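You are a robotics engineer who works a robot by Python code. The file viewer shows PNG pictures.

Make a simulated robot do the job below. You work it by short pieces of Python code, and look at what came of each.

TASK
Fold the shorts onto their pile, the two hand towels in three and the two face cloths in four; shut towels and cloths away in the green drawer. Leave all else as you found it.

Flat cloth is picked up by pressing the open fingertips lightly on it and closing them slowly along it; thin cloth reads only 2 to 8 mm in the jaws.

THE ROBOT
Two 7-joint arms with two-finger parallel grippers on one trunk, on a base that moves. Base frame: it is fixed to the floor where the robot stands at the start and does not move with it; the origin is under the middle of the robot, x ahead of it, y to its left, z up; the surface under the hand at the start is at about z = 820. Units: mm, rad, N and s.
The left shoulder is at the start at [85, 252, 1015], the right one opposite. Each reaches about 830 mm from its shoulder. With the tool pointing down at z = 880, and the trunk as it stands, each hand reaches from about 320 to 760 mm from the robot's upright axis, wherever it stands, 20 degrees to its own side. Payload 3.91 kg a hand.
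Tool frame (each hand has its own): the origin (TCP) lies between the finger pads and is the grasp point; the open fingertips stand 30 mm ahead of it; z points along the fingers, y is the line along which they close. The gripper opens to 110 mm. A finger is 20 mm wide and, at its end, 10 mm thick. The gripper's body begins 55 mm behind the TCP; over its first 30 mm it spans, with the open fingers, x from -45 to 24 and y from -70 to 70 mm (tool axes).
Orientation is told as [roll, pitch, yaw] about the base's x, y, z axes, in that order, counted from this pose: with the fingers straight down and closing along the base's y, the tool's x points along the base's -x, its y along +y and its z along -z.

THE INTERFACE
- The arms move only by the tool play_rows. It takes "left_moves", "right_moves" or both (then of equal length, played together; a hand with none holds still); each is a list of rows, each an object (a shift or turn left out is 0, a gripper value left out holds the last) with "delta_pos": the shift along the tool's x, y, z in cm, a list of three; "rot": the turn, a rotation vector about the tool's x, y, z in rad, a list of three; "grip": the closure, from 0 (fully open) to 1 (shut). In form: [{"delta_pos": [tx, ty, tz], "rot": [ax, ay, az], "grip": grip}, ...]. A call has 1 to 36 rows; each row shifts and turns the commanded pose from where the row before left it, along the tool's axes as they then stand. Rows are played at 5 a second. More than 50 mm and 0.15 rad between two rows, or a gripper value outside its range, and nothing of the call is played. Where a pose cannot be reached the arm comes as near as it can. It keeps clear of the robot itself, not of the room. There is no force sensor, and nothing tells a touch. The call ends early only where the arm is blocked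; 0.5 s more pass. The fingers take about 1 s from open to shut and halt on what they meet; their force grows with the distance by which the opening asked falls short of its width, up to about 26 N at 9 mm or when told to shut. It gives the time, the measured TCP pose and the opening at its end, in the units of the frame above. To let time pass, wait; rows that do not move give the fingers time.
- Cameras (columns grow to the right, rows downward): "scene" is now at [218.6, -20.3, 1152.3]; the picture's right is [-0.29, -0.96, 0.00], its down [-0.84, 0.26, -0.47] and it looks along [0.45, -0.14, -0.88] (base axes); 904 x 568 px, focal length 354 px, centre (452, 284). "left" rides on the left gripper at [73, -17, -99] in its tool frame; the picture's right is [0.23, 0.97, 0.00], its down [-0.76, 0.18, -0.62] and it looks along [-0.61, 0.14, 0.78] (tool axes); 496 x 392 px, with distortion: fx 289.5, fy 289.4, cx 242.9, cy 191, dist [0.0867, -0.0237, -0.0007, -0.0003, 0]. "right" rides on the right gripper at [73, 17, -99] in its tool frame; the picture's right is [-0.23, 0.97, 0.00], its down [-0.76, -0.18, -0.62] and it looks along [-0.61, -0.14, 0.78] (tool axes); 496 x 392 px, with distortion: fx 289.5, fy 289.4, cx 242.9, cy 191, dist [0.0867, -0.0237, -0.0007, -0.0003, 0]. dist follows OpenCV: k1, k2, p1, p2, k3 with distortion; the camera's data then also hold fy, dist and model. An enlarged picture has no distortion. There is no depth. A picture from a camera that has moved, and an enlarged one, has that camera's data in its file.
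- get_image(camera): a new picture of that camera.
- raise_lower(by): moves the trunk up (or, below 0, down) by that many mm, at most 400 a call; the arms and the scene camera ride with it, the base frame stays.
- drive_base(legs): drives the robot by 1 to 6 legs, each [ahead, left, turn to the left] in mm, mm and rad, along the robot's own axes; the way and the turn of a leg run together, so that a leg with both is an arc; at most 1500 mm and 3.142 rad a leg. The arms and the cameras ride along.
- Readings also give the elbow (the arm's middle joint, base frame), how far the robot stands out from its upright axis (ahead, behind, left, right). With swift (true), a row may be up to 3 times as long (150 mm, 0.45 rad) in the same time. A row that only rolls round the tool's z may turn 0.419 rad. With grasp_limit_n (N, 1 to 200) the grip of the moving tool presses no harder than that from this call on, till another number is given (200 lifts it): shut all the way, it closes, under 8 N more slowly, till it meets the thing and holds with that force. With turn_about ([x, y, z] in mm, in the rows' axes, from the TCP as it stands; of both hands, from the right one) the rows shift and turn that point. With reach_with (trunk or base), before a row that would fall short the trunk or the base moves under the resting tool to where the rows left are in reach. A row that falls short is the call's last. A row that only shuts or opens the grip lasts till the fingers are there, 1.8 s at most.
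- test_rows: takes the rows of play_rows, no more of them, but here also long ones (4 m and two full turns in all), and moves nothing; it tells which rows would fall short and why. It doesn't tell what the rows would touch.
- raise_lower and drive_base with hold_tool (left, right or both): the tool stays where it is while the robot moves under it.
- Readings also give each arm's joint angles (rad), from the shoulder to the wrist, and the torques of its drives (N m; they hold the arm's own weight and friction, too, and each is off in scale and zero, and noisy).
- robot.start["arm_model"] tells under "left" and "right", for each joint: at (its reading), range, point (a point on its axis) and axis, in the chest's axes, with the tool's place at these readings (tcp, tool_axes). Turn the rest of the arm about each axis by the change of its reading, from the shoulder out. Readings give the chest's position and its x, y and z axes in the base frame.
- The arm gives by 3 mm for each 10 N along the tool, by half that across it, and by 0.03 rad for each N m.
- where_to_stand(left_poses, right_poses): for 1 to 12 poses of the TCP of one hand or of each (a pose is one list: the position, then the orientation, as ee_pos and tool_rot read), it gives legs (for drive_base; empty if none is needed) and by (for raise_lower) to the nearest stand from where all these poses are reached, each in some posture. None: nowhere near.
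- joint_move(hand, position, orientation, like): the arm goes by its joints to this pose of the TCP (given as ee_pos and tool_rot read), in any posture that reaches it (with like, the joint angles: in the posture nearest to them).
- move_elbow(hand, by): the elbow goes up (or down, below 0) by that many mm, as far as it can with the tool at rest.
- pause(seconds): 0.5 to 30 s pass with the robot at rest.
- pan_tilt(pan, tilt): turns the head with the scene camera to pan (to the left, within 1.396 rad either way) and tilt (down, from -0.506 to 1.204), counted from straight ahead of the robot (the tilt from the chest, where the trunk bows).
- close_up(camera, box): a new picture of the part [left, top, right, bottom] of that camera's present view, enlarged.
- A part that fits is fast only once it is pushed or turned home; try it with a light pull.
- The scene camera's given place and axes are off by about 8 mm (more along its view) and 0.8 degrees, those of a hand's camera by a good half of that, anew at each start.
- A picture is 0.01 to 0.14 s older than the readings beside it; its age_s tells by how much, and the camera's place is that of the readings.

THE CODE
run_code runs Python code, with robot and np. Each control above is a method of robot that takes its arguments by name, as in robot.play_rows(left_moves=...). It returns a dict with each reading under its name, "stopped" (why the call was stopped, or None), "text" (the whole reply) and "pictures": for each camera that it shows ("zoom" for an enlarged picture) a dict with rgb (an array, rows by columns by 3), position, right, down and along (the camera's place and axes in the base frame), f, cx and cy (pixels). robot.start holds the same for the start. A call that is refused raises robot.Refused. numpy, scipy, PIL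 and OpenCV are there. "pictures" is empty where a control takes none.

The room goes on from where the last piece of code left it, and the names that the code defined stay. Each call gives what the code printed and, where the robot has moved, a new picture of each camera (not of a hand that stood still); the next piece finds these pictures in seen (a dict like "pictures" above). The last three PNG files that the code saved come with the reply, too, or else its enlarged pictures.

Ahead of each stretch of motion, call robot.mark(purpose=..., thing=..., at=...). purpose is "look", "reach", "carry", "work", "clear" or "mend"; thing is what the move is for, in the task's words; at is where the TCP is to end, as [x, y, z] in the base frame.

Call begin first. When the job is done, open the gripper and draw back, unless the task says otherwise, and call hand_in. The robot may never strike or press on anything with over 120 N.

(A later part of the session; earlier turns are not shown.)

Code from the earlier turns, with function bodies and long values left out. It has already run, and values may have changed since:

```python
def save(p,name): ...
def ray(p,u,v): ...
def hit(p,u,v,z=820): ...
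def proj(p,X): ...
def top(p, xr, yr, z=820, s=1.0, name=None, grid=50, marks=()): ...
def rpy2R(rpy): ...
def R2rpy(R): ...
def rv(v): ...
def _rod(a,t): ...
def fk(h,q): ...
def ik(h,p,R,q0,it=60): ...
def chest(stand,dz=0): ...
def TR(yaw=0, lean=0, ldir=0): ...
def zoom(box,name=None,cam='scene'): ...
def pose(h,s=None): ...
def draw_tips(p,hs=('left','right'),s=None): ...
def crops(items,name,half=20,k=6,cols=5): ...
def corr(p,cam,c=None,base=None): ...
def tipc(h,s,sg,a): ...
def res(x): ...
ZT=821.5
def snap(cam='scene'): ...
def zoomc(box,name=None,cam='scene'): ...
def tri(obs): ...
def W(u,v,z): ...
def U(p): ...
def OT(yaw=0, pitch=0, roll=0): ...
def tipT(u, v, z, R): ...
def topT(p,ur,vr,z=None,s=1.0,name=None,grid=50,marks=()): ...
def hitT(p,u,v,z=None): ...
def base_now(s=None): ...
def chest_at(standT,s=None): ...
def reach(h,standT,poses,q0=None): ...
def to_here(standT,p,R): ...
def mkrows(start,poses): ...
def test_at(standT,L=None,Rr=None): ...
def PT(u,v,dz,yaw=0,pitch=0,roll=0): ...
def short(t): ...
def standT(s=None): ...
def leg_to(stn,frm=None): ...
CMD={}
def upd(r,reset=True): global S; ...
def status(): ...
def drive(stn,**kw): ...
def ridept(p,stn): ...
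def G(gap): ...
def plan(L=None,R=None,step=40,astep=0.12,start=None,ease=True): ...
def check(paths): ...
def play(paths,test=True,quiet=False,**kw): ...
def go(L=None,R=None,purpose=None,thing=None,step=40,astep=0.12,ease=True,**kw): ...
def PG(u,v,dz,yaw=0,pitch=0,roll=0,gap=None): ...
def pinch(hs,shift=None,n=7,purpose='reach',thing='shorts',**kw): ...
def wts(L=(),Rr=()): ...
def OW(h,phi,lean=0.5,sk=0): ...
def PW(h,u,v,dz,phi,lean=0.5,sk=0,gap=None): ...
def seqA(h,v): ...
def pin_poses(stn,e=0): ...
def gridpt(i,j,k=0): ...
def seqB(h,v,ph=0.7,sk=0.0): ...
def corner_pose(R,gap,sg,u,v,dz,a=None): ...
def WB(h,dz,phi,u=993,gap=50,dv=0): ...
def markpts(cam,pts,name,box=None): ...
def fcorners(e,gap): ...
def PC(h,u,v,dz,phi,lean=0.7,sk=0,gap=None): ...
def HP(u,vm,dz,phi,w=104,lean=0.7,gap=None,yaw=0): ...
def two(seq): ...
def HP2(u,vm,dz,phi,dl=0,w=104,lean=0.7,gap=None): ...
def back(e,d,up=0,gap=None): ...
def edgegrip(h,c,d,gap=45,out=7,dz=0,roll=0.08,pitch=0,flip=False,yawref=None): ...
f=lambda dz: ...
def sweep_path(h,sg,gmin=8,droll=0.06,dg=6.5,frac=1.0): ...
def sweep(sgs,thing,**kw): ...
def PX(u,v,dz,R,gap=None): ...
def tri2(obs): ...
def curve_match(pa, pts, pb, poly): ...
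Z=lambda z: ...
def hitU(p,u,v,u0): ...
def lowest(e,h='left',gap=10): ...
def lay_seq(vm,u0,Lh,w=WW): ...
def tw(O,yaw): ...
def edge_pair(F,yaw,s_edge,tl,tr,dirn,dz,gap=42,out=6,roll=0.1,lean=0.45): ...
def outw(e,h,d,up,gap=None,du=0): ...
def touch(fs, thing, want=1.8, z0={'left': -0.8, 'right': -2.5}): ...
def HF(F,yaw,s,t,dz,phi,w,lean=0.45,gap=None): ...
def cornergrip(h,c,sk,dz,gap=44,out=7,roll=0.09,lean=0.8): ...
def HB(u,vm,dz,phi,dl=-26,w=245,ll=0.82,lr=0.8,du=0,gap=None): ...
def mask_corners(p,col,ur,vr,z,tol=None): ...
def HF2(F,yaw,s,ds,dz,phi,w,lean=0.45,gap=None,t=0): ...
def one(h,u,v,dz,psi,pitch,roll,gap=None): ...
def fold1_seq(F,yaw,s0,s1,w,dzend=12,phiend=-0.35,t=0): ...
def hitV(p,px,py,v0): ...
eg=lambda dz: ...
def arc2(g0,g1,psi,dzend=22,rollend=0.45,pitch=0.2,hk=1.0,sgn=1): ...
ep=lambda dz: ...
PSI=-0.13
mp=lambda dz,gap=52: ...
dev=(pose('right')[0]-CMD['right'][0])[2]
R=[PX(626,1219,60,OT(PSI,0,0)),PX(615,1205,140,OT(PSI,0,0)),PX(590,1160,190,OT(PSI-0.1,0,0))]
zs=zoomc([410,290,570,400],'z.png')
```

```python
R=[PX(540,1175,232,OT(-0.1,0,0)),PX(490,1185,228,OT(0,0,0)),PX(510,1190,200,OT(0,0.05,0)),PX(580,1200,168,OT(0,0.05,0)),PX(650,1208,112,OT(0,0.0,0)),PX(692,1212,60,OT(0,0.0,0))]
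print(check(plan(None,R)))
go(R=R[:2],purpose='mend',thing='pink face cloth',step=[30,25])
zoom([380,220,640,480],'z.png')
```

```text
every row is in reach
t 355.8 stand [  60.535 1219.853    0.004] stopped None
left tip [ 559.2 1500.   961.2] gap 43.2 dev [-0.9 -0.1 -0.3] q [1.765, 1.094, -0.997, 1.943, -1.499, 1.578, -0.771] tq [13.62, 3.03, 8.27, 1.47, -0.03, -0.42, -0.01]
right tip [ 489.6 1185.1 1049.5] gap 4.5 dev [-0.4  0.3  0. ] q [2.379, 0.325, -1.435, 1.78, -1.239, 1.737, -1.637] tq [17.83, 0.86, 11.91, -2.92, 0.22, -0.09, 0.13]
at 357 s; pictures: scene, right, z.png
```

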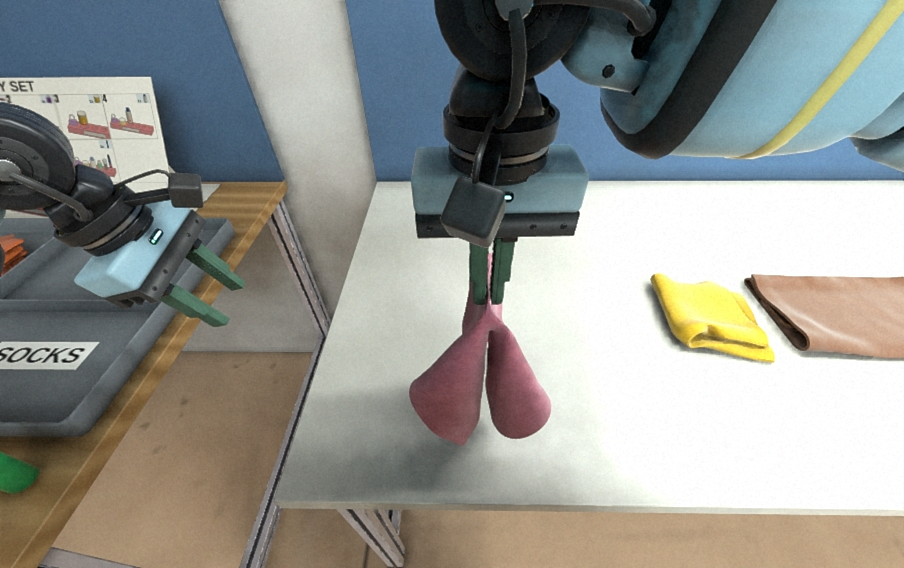

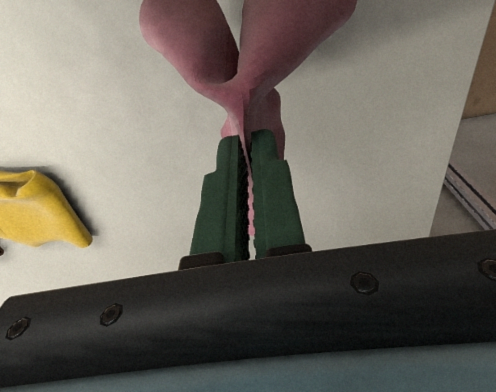

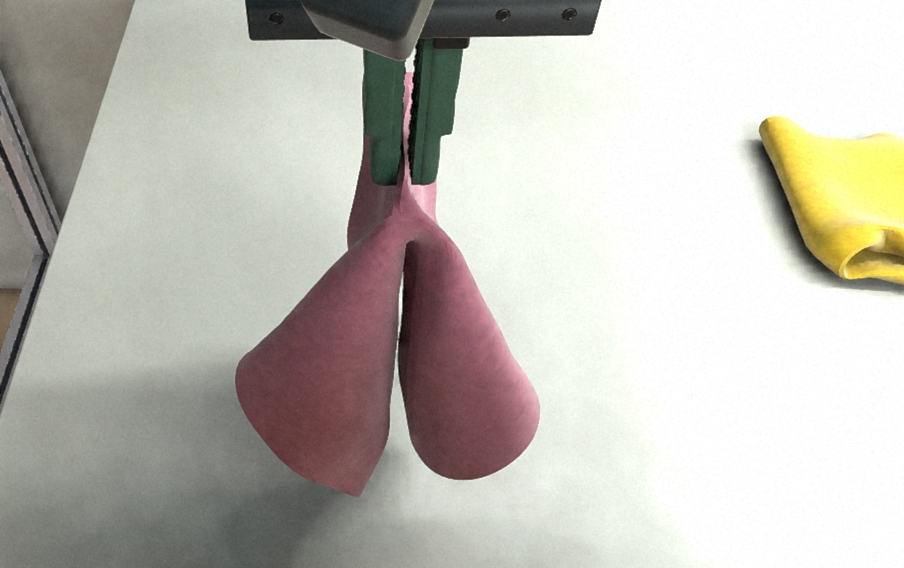

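```python
R=[PX(520,1190,205,OT(0,0.05,0)),PX(590,1200,178,OT(0,0.0,0)),PX(655,1208,130,OT(0,0.0,0)),PX(700,1212,75,OT(0,0.0,0))]
print(check(plan(None,R)))
go(R=R,purpose='mend',thing='pink face cloth',step=[25,28,28,25])
zoom([360,250,600,450],'z.png')
```

```text
every row is in reach
t 360.0 stand [  60.535 1219.853    0.004] stopped None
left tip [ 559.3 1499.9  961.3] gap 43.2 dev [-0.8 -0.2 -0.2] q [1.763, 1.094, -0.997, 1.943, -1.501, 1.576, -0.771] tq [12.82, 3.76, 8.32, 1.07, -0.03, -0.51, -0.18]
right tip [ 699.7 1212.5  896.9] gap 4.5 dev [-0.4  0.8  0.4] q [2.11, -0.063, -1.628, 0.73, -1.511, 1.559, -2.354] tq [23.18, 0.18, 8.11, -0.96, 0.06, -0.28, 0.1]
at 360 s; pictures: scene, right, z.png
```

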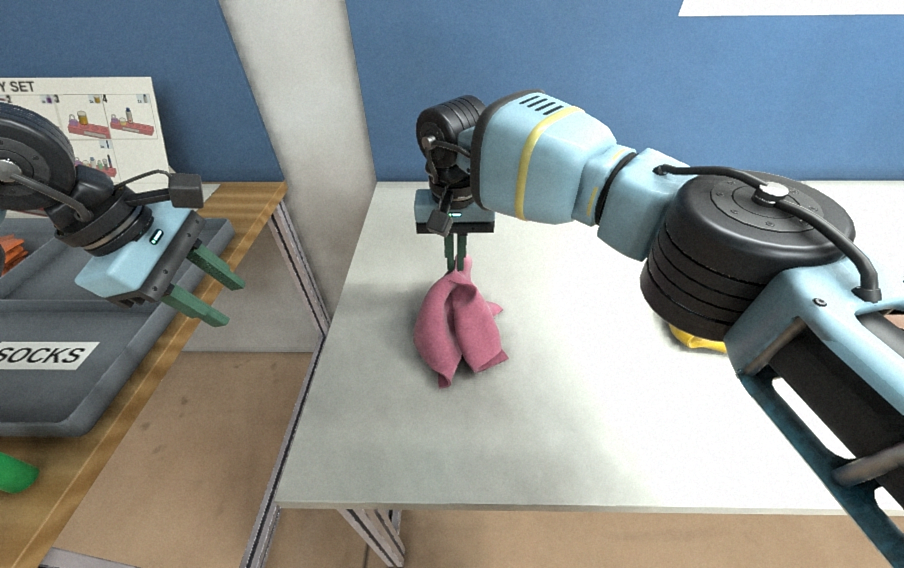

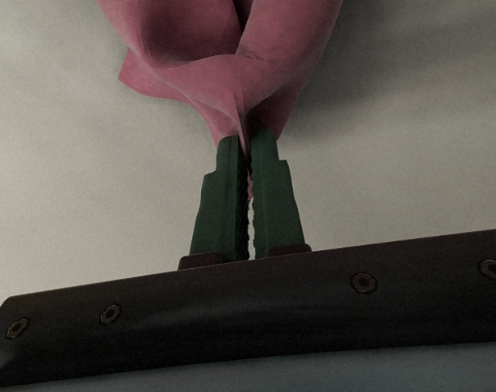

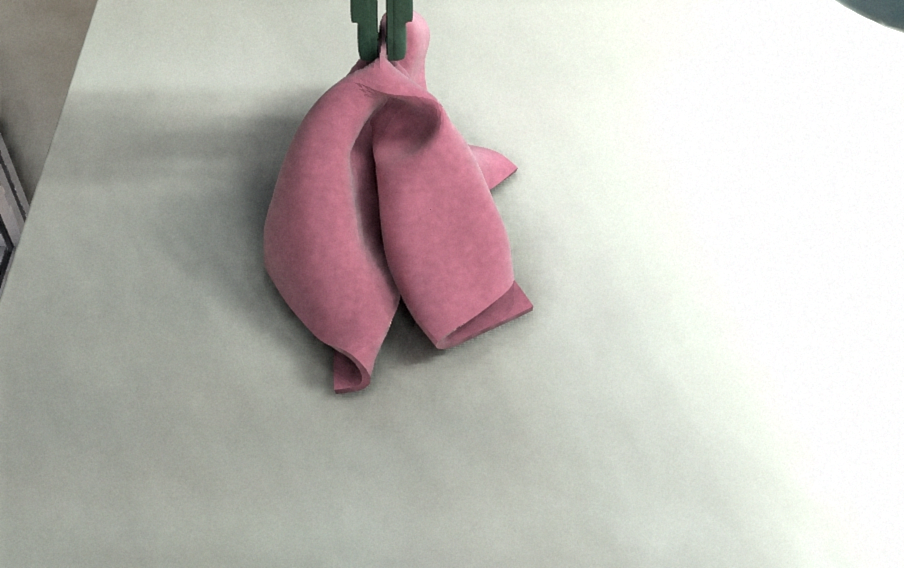

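```python
R=[PX(730,1208,52,OT(-0.05,0.25,0.0)),PX(748,1204,32,OT(-0.1,0.4,0.0)),PX(748,1204,36,OT(-0.1,0.4,0.0),30),PX(725,1180,90,OT(-0.4,0.25,0.1),36),PC('right',600,1060,110,0.1,0.4,0,40)]
print(check(plan(None,R)))
go(R=R,purpose='mend',thing='pink face cloth',step=[22,14,6,30,42],astep=0.14)
zs=zoomc([370,255,570,405],'z.png')
p=snap('scene'); topT(p,(480,820),(1060,1380),z=ZT+4,s=2.5,name='t.png')
```

```text
every row is in reach
t 364.5 stand [  60.535 1219.853    0.004] stopped None
left tip [ 559.4 1500.3  961. ] gap 43.2 dev [-0.7  0.2 -0.5] q [1.761, 1.094, -0.998, 1.941, -1.501, 1.574, -0.773] tq [13.81, 2.87, 8.33, 0.68, -0.09, -0.5, -0.05]
right tip [ 600.1 1060.2  932.5] gap 39.3 dev [0.1 0.3 1. ] q [2.066, 0.824, -1.491, 1.784, -1.407, 1.265, -0.646] tq [18.08, -0.18, 12.39, 0.38, 0.26, -0.57, 0.18]
at 364 s; pictures: scene, right, z.png, t.png
```

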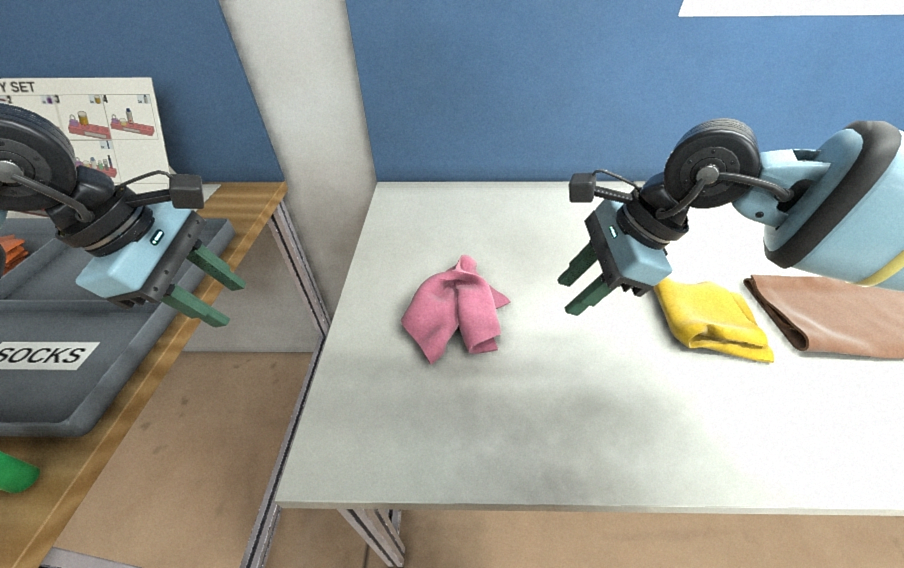

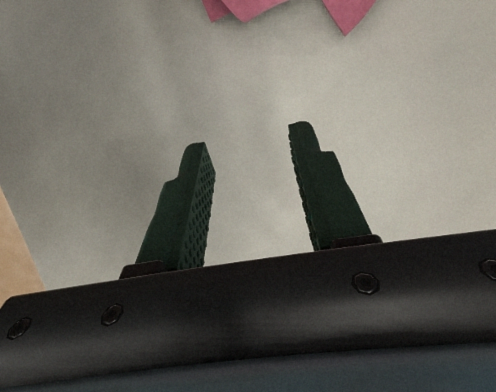

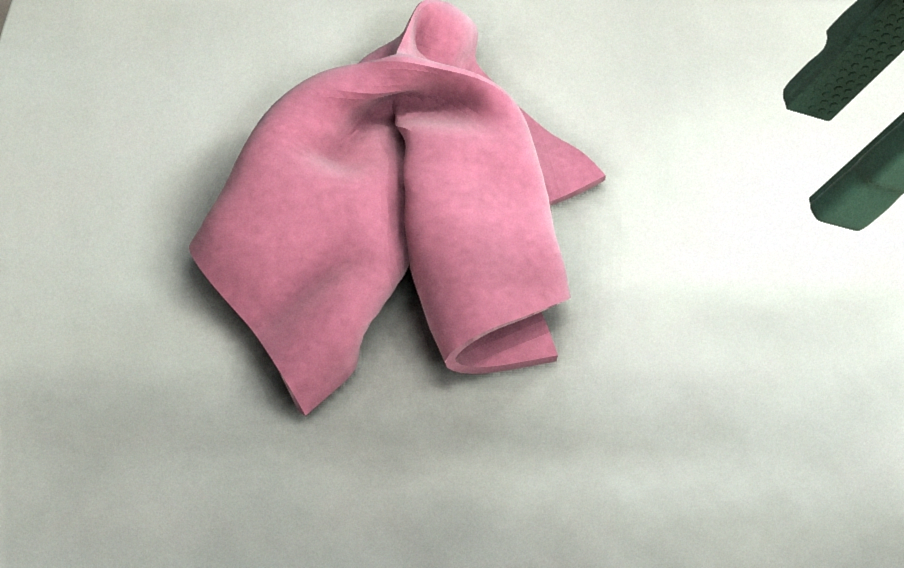

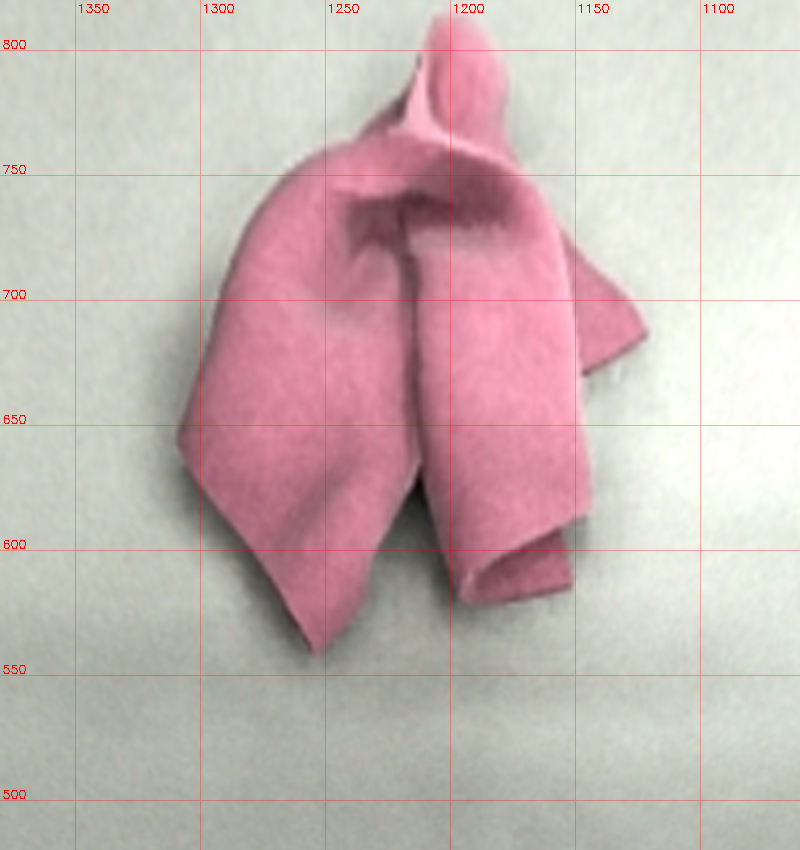

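```python
def CORN(c,d,dz,lean,gap,along=5,side=0):
    """cross pinch: lowest tip edge 'along' mm inside corner c; tool +x toward the cloth (d)"""
    d=np.array(d,float)/np.linalg.norm(d); psi=np.arctan2(-d[1],-d[0]); R=OT(psi,-lean,0)
    o=np.array(c)+d*along+np.array([-d[1],d[0]])*side
    return (W(o[0],o[1],ZT+dz)-R@np.array([-10,0,30]),R,G(gap))
cR=(585,1152); dR=(0.65,0.75)
eR=CORN(cR,dR,0,0.65,36); print(U(eR[1][:,2]),U(eR[1][:,0]),lowest(eR,'right',36))
preR=(eR[0]-eR[1][:,2]*42,eR[1],eR[2])
RL=OT(2.45,-0.45,0)
def eLf(dz,o=(570,1236),gap=40,roll=0.12):
    R=OT(2.45,-0.45,-roll); return corner_pose(R,gap,1,o[0],o[1],dz)
print(U(eLf(0)[1][:,1]),[ (U(q)-[0,0,ZT]).round(1) for q in fcorners(eLf(0),40)])
L=[PX(560,1360,110,OT(2.0,-0.4,-0.1),42),eLf(38)]; R=[PX(575,1100,75,OT(-1.95,-0.55,0),38),preR]
print(check(plan(L+[eLf(0)],R+[eR])))
```

```text
[ 0.396  0.457 -0.796] [0.521 0.602 0.605] [  0.   46.5 130.9 116.2]
[-0.633 -0.765 -0.12 ] [array([ 595.3, 1266.6,    4.8]), array([ 608.5, 1254.3,   13.4]), array([ 570., 1236.,    0.]), array([ 583.2, 1223.7,    8.6])]
every row is in reach
at 364 s; pictures: scene
```

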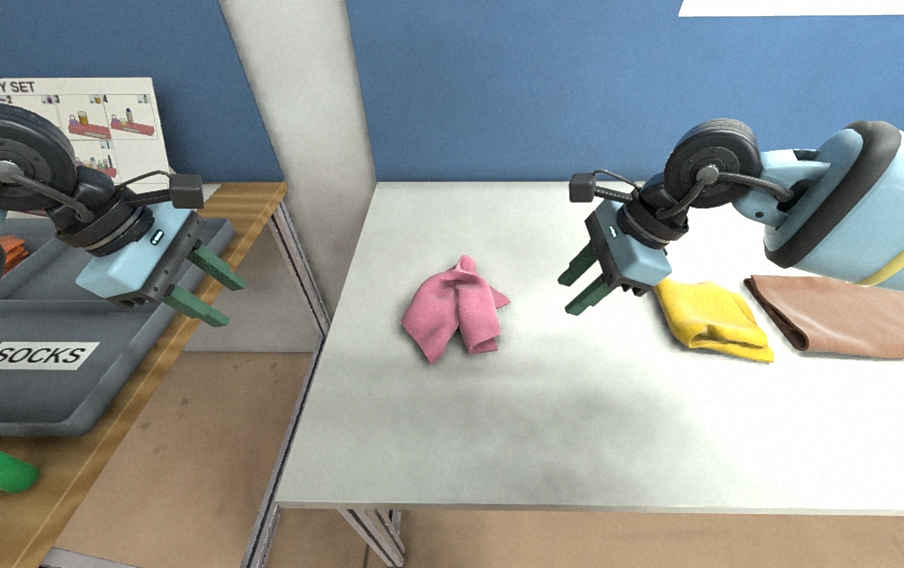

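```python
go(L,R,purpose='mend',thing='pink face cloth',step=[45,25],astep=0.14)
zl=markpts('left',fcorners(eLf(0),40),'left.png',box=[110,20,400,250])
zr=markpts('right',fcorners(eR,36),'right.png',box=[130,30,380,228])
```

```text
t 366.9 stand [  60.535 1219.853    0.004] stopped None
left tip [ 589.1 1245.1  865.7] gap 40.5 dev [-0.3 -0.1 -0.5] q [1.684, 0.424, -1.271, 1.934, -2.248, 1.541, 0.665] tq [16.29, 0.51, 8.52, 3.26, -0.67, -0.37, -0.09]
right tip [ 576.6 1142.9  861.2] gap 36.3 dev [-0.3  0.3  0.2] q [1.873, 0.778, -1.569, 2.093, -2.107, 0.951, 0.578] tq [16.23, 0.61, 12.82, 2.96, -0.28, -0.96, 0.15]
at 367 s; pictures: scene, right, left, left.png, right.png
```

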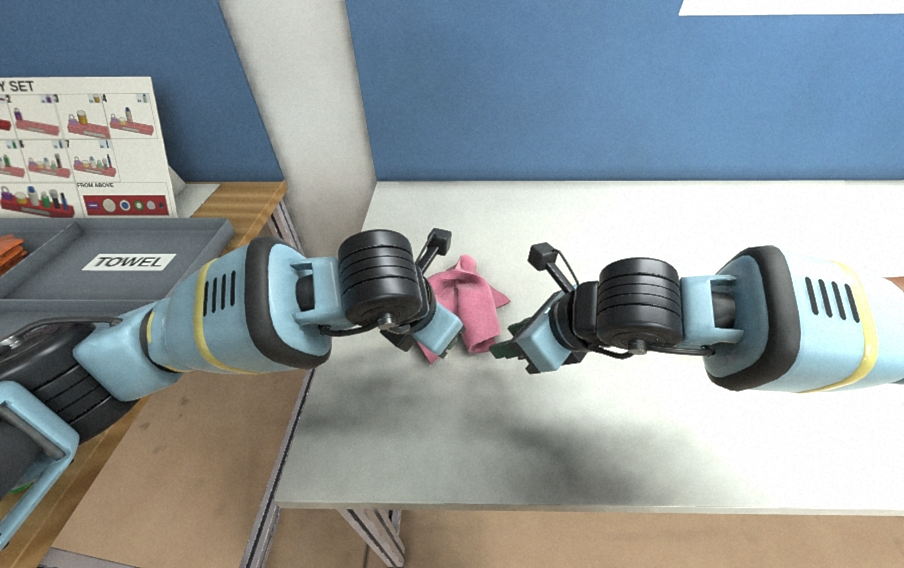

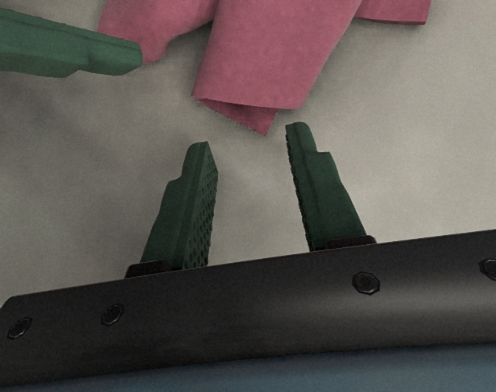

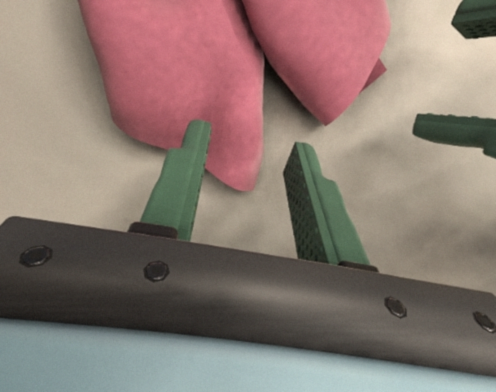

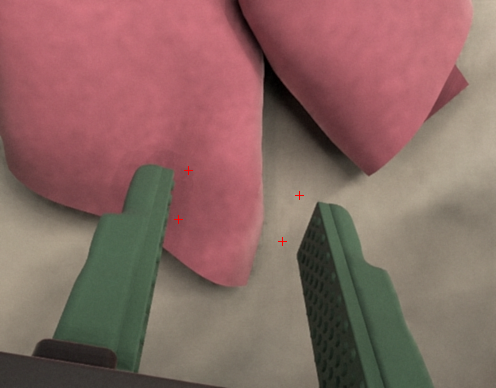

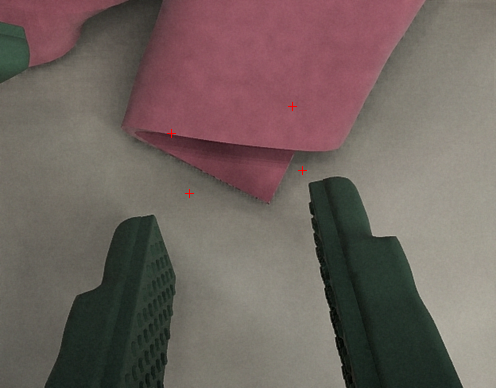

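```python
print('corner',tri2([(zs,556,358),(zr,270,203),(zl,467,84)]))
print('hem right',tri2([(zs,568,297),(zr,338,150)]))
print('loop',tri2([(zs,446,365),(zr,124,127),(zl,370,175)]))
print('left tip',tri2([(zs,305,413),(zl,240,287)]))
print([ (U(q)-[0,0,ZT]).round(1) for q in fcorners(eR,36)])
```

```text
corner (array([ 590. , 1148.5,  814.8]), [array([2.6, 4.4]), array([-2.6, -8. ]), array([ 3.3, -2.2])])
hem right (array([ 613.3, 1141.1,  827. ]), [array([6.1, 3.1]), array([-4.1, -9.1])])
loop (array([ 578.4, 1196.5,  827.3]), [array([-0.3,  3.1]), array([-2.7, -3.6]), array([ 2.5, -3.6])])
left tip (array([ 561.2, 1255.9,  820.8]), [array([-6.4, -0.4]), array([ 5.9, -3.2])])
[array([ 574.7, 1167.6,    0. ]), array([ 585.1, 1179.6,   12.1]), array([ 601.9, 1144. ,    0. ]), array([ 612.3, 1156. ,   12.1])]
at 367 s; pictures: none, as the robot has not moved
```

```python
o=(566,1240)
touch({'left':lambda dz:eLf(dz,o)},'pink face cloth',z0={'left':-1.8})
sweep({'left':1},'pink face cloth',dg=8)
zoom([110,20,400,250],'left.png','left')
```

```text
give {'left': np.float64(1.4682306882175453)}
{'left': -1.8}
t 370.3 stand [  60.535 1219.853    0.004] stopped None
left tip [ 595.4 1262.   827.7] gap 4.2 dev [ 0.2  0.9 -0.3] q [1.632, 0.459, -1.325, 1.925, -2.346, 1.489, 0.637] tq [15.32, 0.66, 7.78, 3.52, -0.42, -0.44, -0.04]
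right tip [ 576.7 1142.9  861.4] gap 36.3 dev [-0.2  0.3  0.4] q [1.874, 0.778, -1.569, 2.093, -2.105, 0.951, 0.576] tq [16.52, 0.59, 11.98, 2.3, -0.23, -0.86, 0.17]
at 370 s; pictures: scene, left, left.png
```

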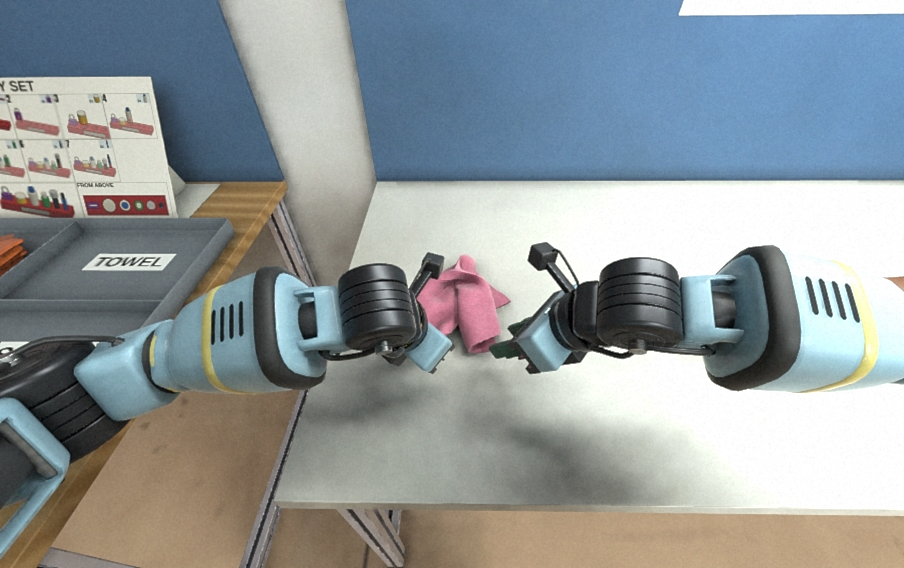

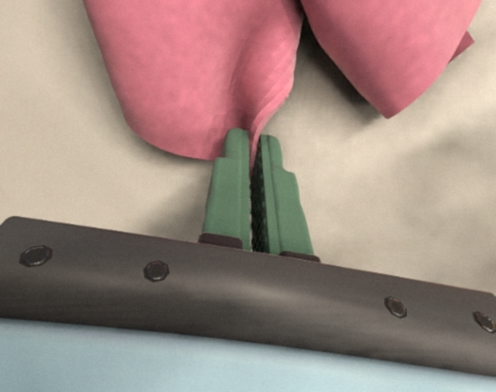

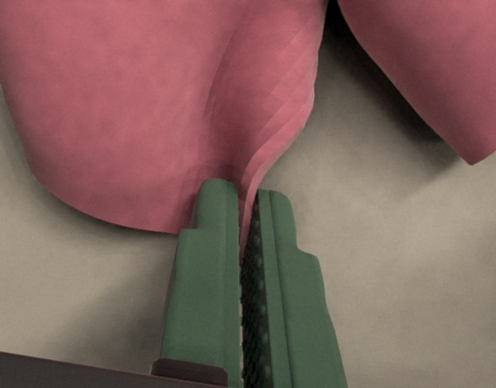

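```python
L=[PX(596,1280,20,OT(2.3,-0.5,-0.15)),PX(606,1325,26,OT(1.9,-0.55,-0.1))]
go(L,None,purpose='mend',thing='pink face cloth',step=[14,18])
zs=zoomc([370,255,570,405],'z.png'); zr=zoomc([130,30,380,228],'right.png','right')
```

```text
t 372.7 stand [  60.535 1219.853    0.004] stopped None
left tip [ 605.7 1324.8  847.1] gap 4.2 dev [-0.3 -0.2 -0.4] q [1.641, 0.763, -1.243, 1.874, -1.845, 1.117, -0.227] tq [15.29, 2.05, 8.71, 3.12, -0.22, -0.73, -0.1]
right tip [ 576.7 1142.9  861.3] gap 36.3 dev [-0.2  0.3  0.3] q [1.871, 0.778, -1.569, 2.091, -2.107, 0.949, 0.576] tq [17.33, 0.71, 12.13, 2.41, -0.2, -0.74, 0.15]
at 373 s; pictures: scene, left, z.png, right.png
```

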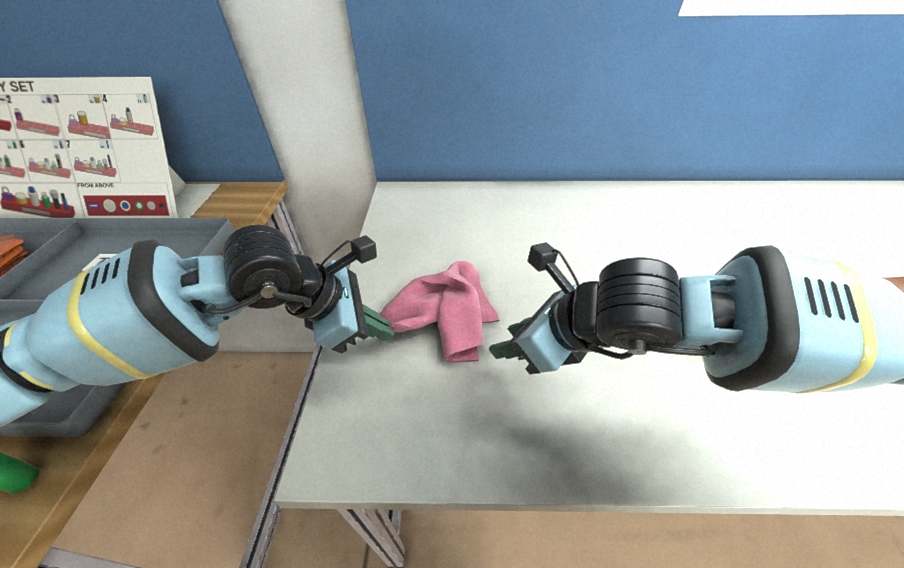

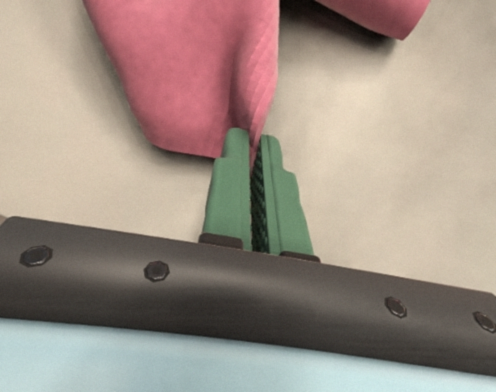

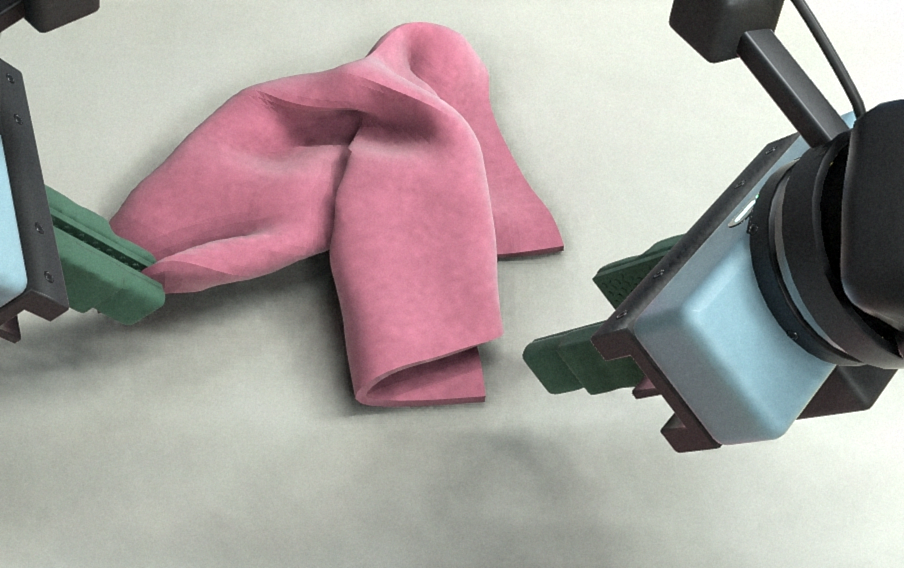

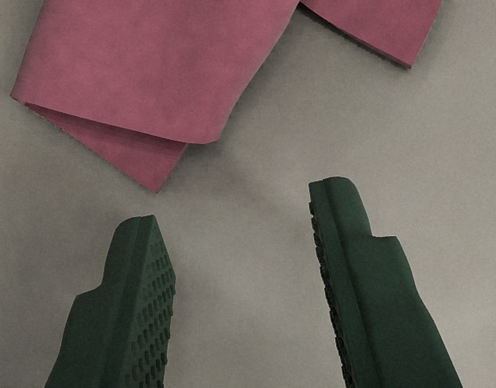

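```python
print('corner',hitT(zs,484,398,ZT+3).round(1),hitT(zr,157,191,ZT+3).round(1))
print('side edge',hitT(zs,380,404,ZT+3).round(1),hitT(zr,35,108,ZT+3).round(1))
print('long edge',hitT(zs,477,347,ZT+3).round(1),hitT(zr,188,145,ZT+3).round(1))
for z in (10,15,20,25): print(z,'hem end',hitT(zs,499,337,ZT+z).round(1),hitT(zr,217,141,ZT+z).round(1),'hem mid',hitT(zr,120,128,ZT+z).round(1))
print(tri2([(zs,484,398),(zr,157,191)]),tri2([(zs,499,337),(zr,217,141)]))
```

```text
corner [ 565.7 1181.3  824.5] [ 569.  1175.3  824.5]
side edge [ 562.7 1223.   824.5] [ 565.1 1223.9  824.5]
long edge [ 590.4 1183.2  824.5] [ 586.1 1176.4  824.5]
10 hem end [ 590.5 1174.4  831.5] [ 591.9 1167.9  831.5] hem mid [ 577.  1194.1  831.5]
15 hem end [ 586.9 1174.8  836.5] [ 591.3 1166.4  836.5] hem mid [ 576.9 1192.   836.5]
20 hem end [ 583.3 1175.2  841.5] [ 590.8 1165.   841.5] hem mid [ 576.8 1189.8  841.5]
25 hem end [ 579.7 1175.7  846.5] [ 590.3 1163.6  846.5] hem mid [ 576.7 1187.6  846.5]
(array([ 569.6, 1179.3,  816.8]), [array([3.6, 2.5]), array([-2.1, -5. ])]) (array([ 593.8, 1171.9,  824.5]), [array([4.7, 3.4]), array([-2.7, -7.5])])
at 373 s; pictures: none, as the robot has not moved
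```

```python
d=np.array([0.87,0.49]); d/=np.linalg.norm(d); l=np.array([-d[1],d[0]]); o=np.array([569,1175.5])+13*d+10*l
Rr=OT(np.arctan2(-d[1],-d[0]),0.03,0)
eRf=lambda dz:(W(o[0],o[1],ZT+dz)-Rr@np.array([10,0,30]),Rr,G(44))
print(check(plan(None,[eRf(25),eRf(-2)])))
go(R=[eRf(22)],purpose='mend',thing='pink face cloth',step=25,astep=0.14)
markpts('right',fcorners(eRf(0),44),'right.png',box=[130,30,380,228])
```

```text
every row is in reach
t 374.9 stand [  60.535 1219.853    0.004] stopped None
left tip [ 605.7 1324.9  847.1] gap 4.2 dev [-0.4 -0.1 -0.4] q [1.641, 0.763, -1.244, 1.874, -1.845, 1.117, -0.227] tq [14.97, 2.39, 8.38, 2.46, -0.1, -0.65, -0.16]
right tip [ 566.5 1186.6  843.9] gap 44.4 dev [-0.2  1.1  0.1] q [2.004, 0.274, -1.614, 1.562, -1.621, 1.531, 0.775] tq [19.56, -0.45, 12.31, 1.07, -0.07, -0.14, 0.21]
at 375 s; pictures: scene, right, right.png
```

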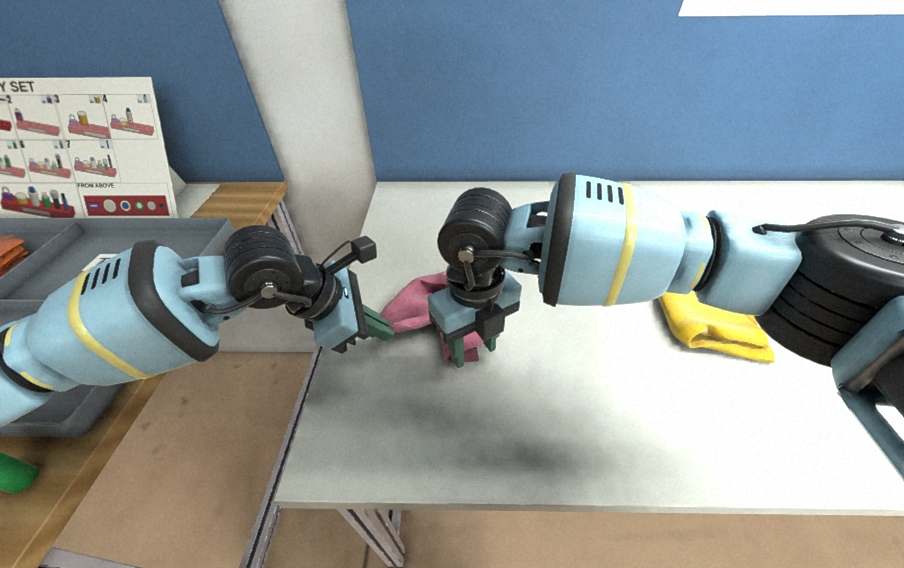

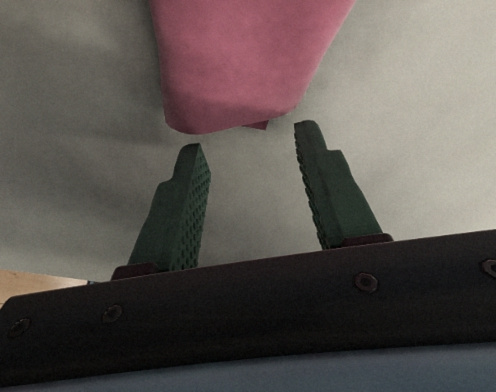

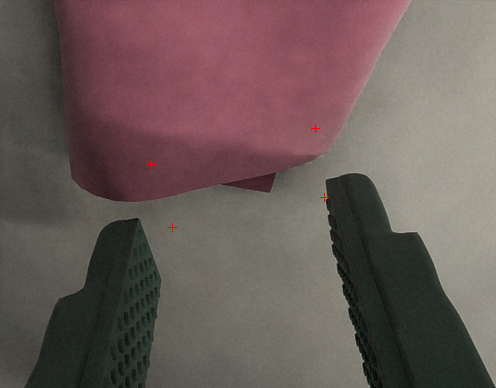

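```python
o=o-3.2*d
touch({'right':eRf},'pink face cloth',z0={'right':-2.3})
pinch(['right'],n=7,purpose='mend',thing='pink face cloth')
zoom([130,30,380,228],'right.png','right'); zoom([400,300,540,400],'z.png')
```

```text
give {'right': np.float64(0.8135439855053619)}
give {'right': np.float64(1.7000000000001592)}
{'right': np.float64(-3.2864560144946378)}
t 379.5 stand [  60.529 1219.753    0.004] stopped None
left tip [ 605.4 1324.8  847.3] gap 4.2 dev [-0.6 -0.2 -0.2] q [1.641, 0.763, -1.244, 1.874, -1.845, 1.117, -0.227] tq [15.43, 2.18, 8.51, 3.11, -0.11, -0.66, -0.17]
right tip [ 563.4 1184.4  820.2] gap 2.7 dev [-0.6  0.4  1.7] q [1.965, 0.279, -1.637, 1.567, -1.658, 1.497, 0.78] tq [18.2, -0.05, 10.45, 1.32, 0.09, -0.31, 0.2]
at 380 s; pictures: scene, right, right.png, z.png
```

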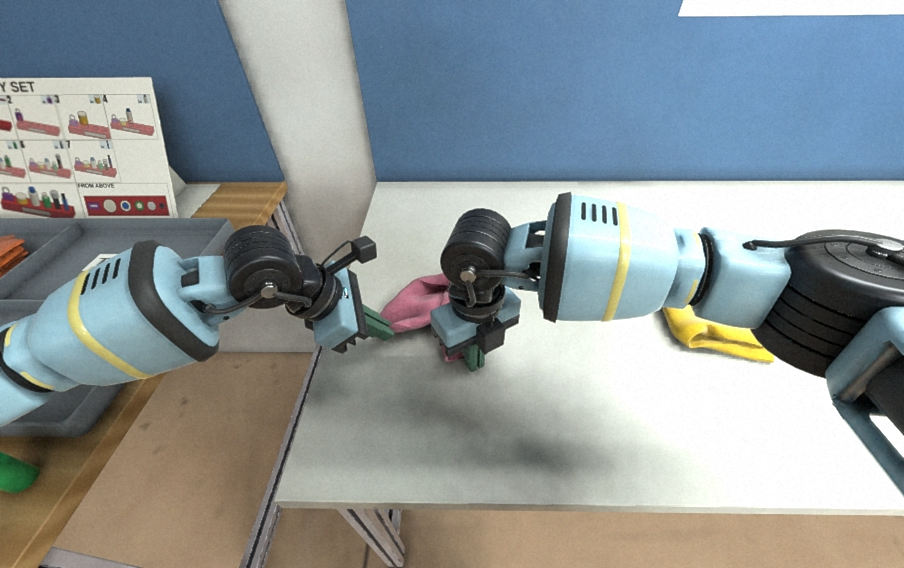

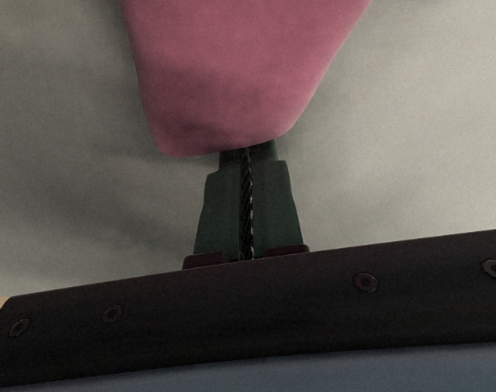

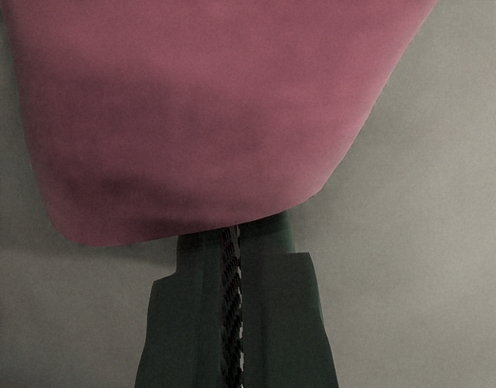

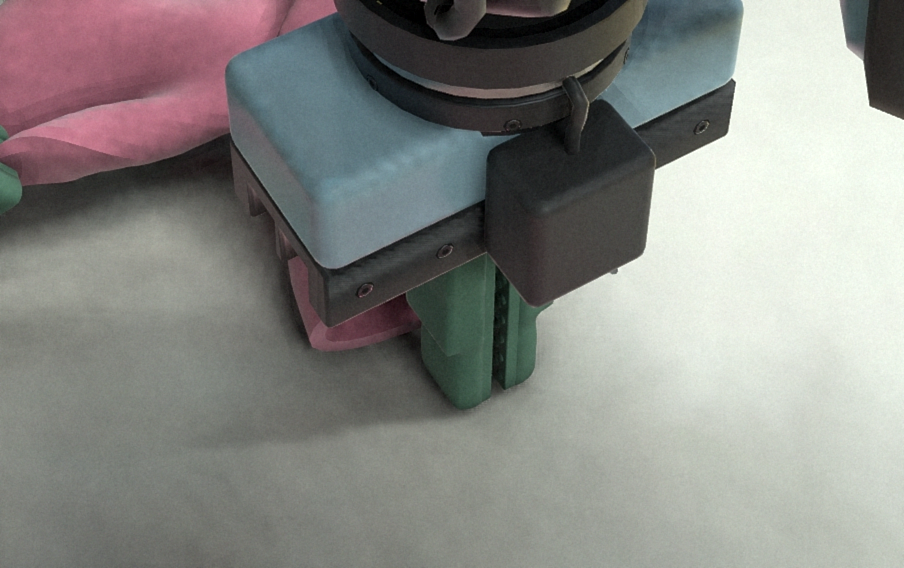

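```python
R=[PX(562,1172,10,OT(-2.5,-0.1,0)),PX(575,1135,40,OT(-2.05,-0.35,0)),PC('right',592,1108,90,0.05,0.5)]
L=[PX(606,1325,28,OT(1.88,-0.55,-0.1)),PX(604,1325,48,OT(1.75,-0.52,-0.08)),PC('left',600,1325,90,0.05,0.5)]
go(L,R,purpose='mend',thing='pink face cloth',step=[12,20,25],astep=0.13)
zs=zoomc([340,240,580,410],'z.png')
```

```text
t 382.2 stand [  60.535 1219.853    0.004] stopped None
left tip [ 599.9 1324.8  911.1] gap 4.2 dev [-0.2 -0.1 -0.4] q [1.78, 0.7, -1.185, 1.735, -1.524, 1.351, -0.613] tq [17.13, 1.15, 9.2, 2.17, 0.2, -0.45, -0.14]
right tip [ 592.3 1108.4  912.6] gap 2.7 dev [0.3 0.3 1.1] q [1.972, 0.754, -1.449, 1.772, -1.4, 1.187, -0.611] tq [19.47, 0.05, 12.39, 0.66, 0.18, -0.65, 0.14]
at 383 s; pictures: scene, right, left, z.png
```

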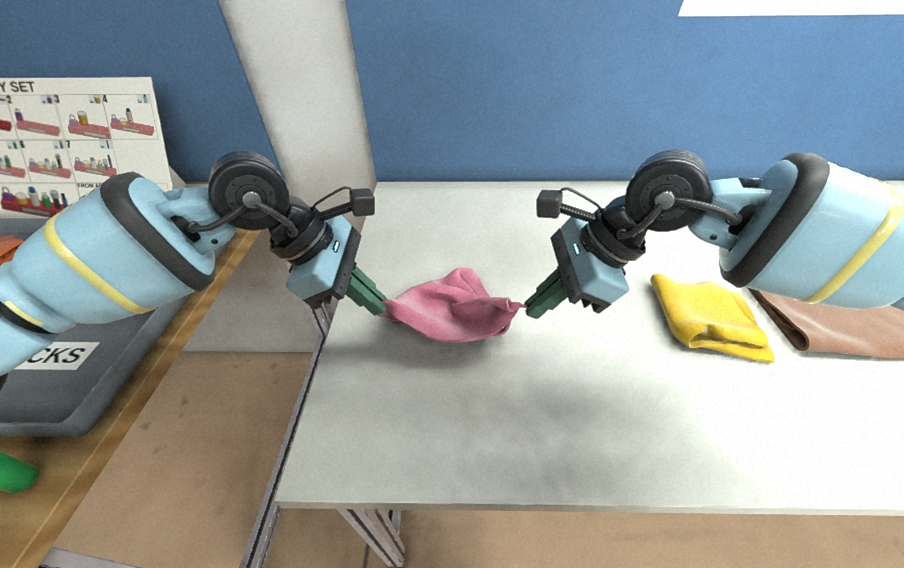

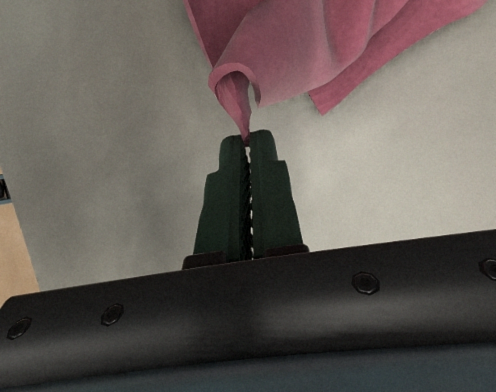

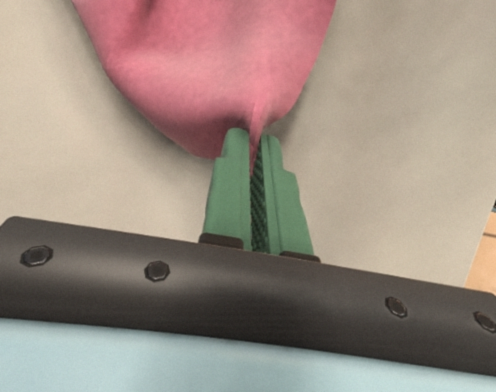

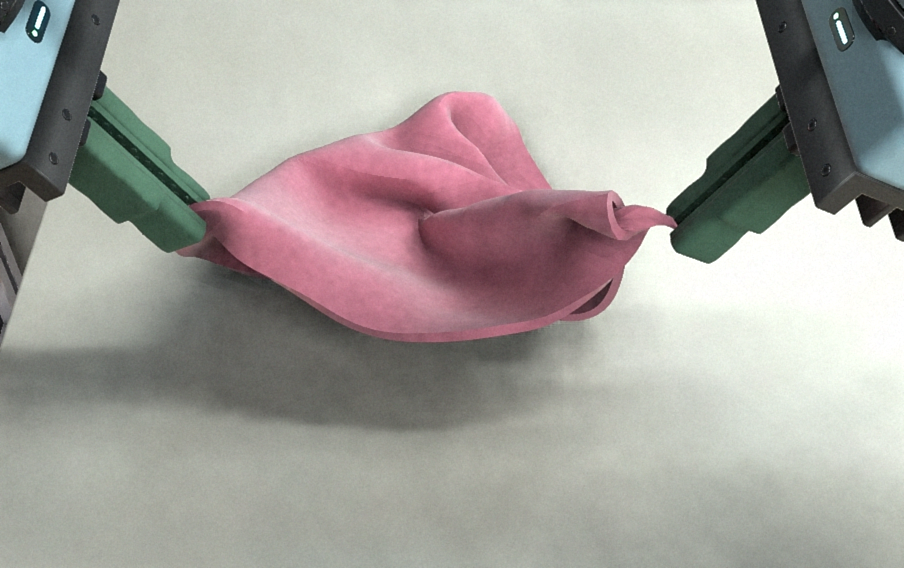

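```python
seq=[HP(605,1215,170,0.1,236,0.6),HP(615,1215,250,0.2,246,0.7),HP(620,1215,305,0.3,250,0.75)]
print(check(plan(*two(seq))))
go(*two(seq),purpose='mend',thing='pink face cloth',step=[25,30,25])
zs=zoomc([280,90,630,380],'z.png')
```

```text
every row is in reach
t 384.8 stand [  60.535 1219.853    0.004] stopped None
left tip [ 619.3 1339.5 1126.5] gap 4.2 dev [-0.9 -0.5 -0.1] q [2.007, 0.745, -0.942, 1.686, -1.318, 1.388, -0.705] tq [16.09, 0.89, 8.48, 0.41, 0.07, -0.72, -0.17]
right tip [ 620.4 1090.9 1127.3] gap 2.7 dev [0.5 0.9 0.8] q [2.166, 0.81, -1.176, 1.674, -1.183, 1.269, -0.768] tq [19.2, -0.4, 11.42, 0.02, 0.22, -1.2, 0.23]
at 386 s; pictures: scene, right, left, z.png
```

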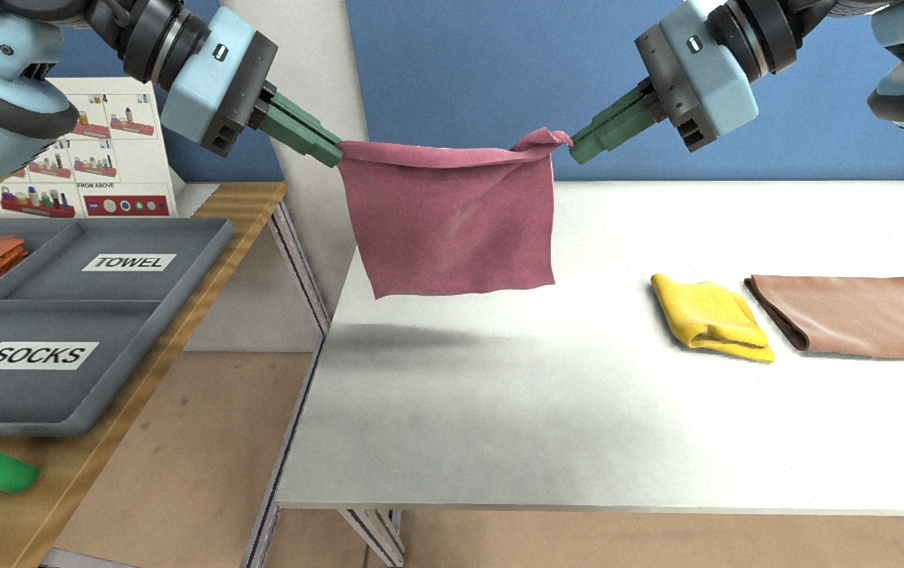

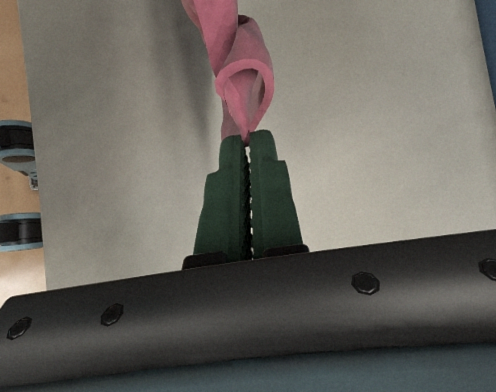

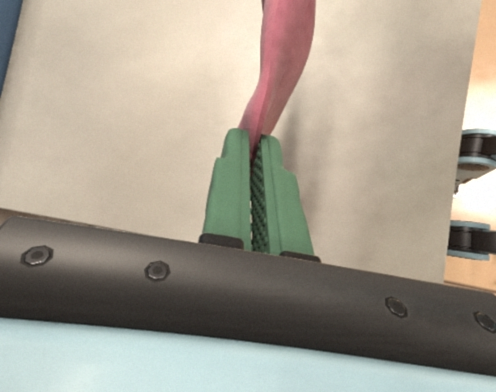

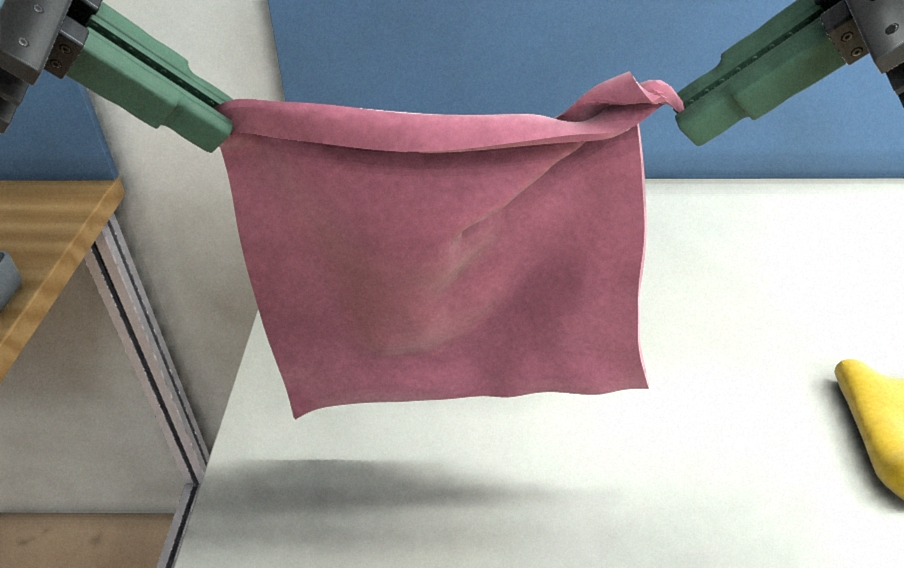

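```python
vm=1205
seq=[HP(520,1210,292,0.15,250,0.75),HP(440,vm,272,0.0,250,0.75),HP(455,vm,238,-0.05,250,0.72),HP(505,vm,195,-0.1,250,0.68),HP(575,vm,130,-0.2,250,0.62),HP(635,vm,65,-0.25,250,0.58),HP(672,vm,18,-0.3,250,0.55)]
print(check(plan(*two(seq))))
print([lowest(e[0],'left',5) for e in seq[-1:]])
go(*two(seq[:3]),purpose='mend',thing='pink face cloth',step=[30,24,16])
zs=zoomc([250,200,680,520],'z.png')
```

```text
every row is in reach
[array([  9.9,  44.1, 132.5, 132.2])]
t 391.5 stand [  60.535 1219.853    0.004] stopped None
left tip [ 454.9 1330.2 1059.9] gap 3.9 dev [-0.2  0.3  0.4] q [1.88, 0.944, -0.935, 2.178, -1.129, 1.347, -0.279] tq [12.68, 1.31, 7.55, -0.85, 0.1, -0.64, 0.0]
right tip [ 454.9 1080.8 1060. ] gap 2.7 dev [-0.1  0.8  0.6] q [2.103, 1.077, -1.206, 2.171, -0.997, 1.243, -0.421] tq [13.2, -0.36, 11.04, -1.9, 0.44, -0.87, 0.25]
at 392 s; pictures: scene, right, left, z.png
```

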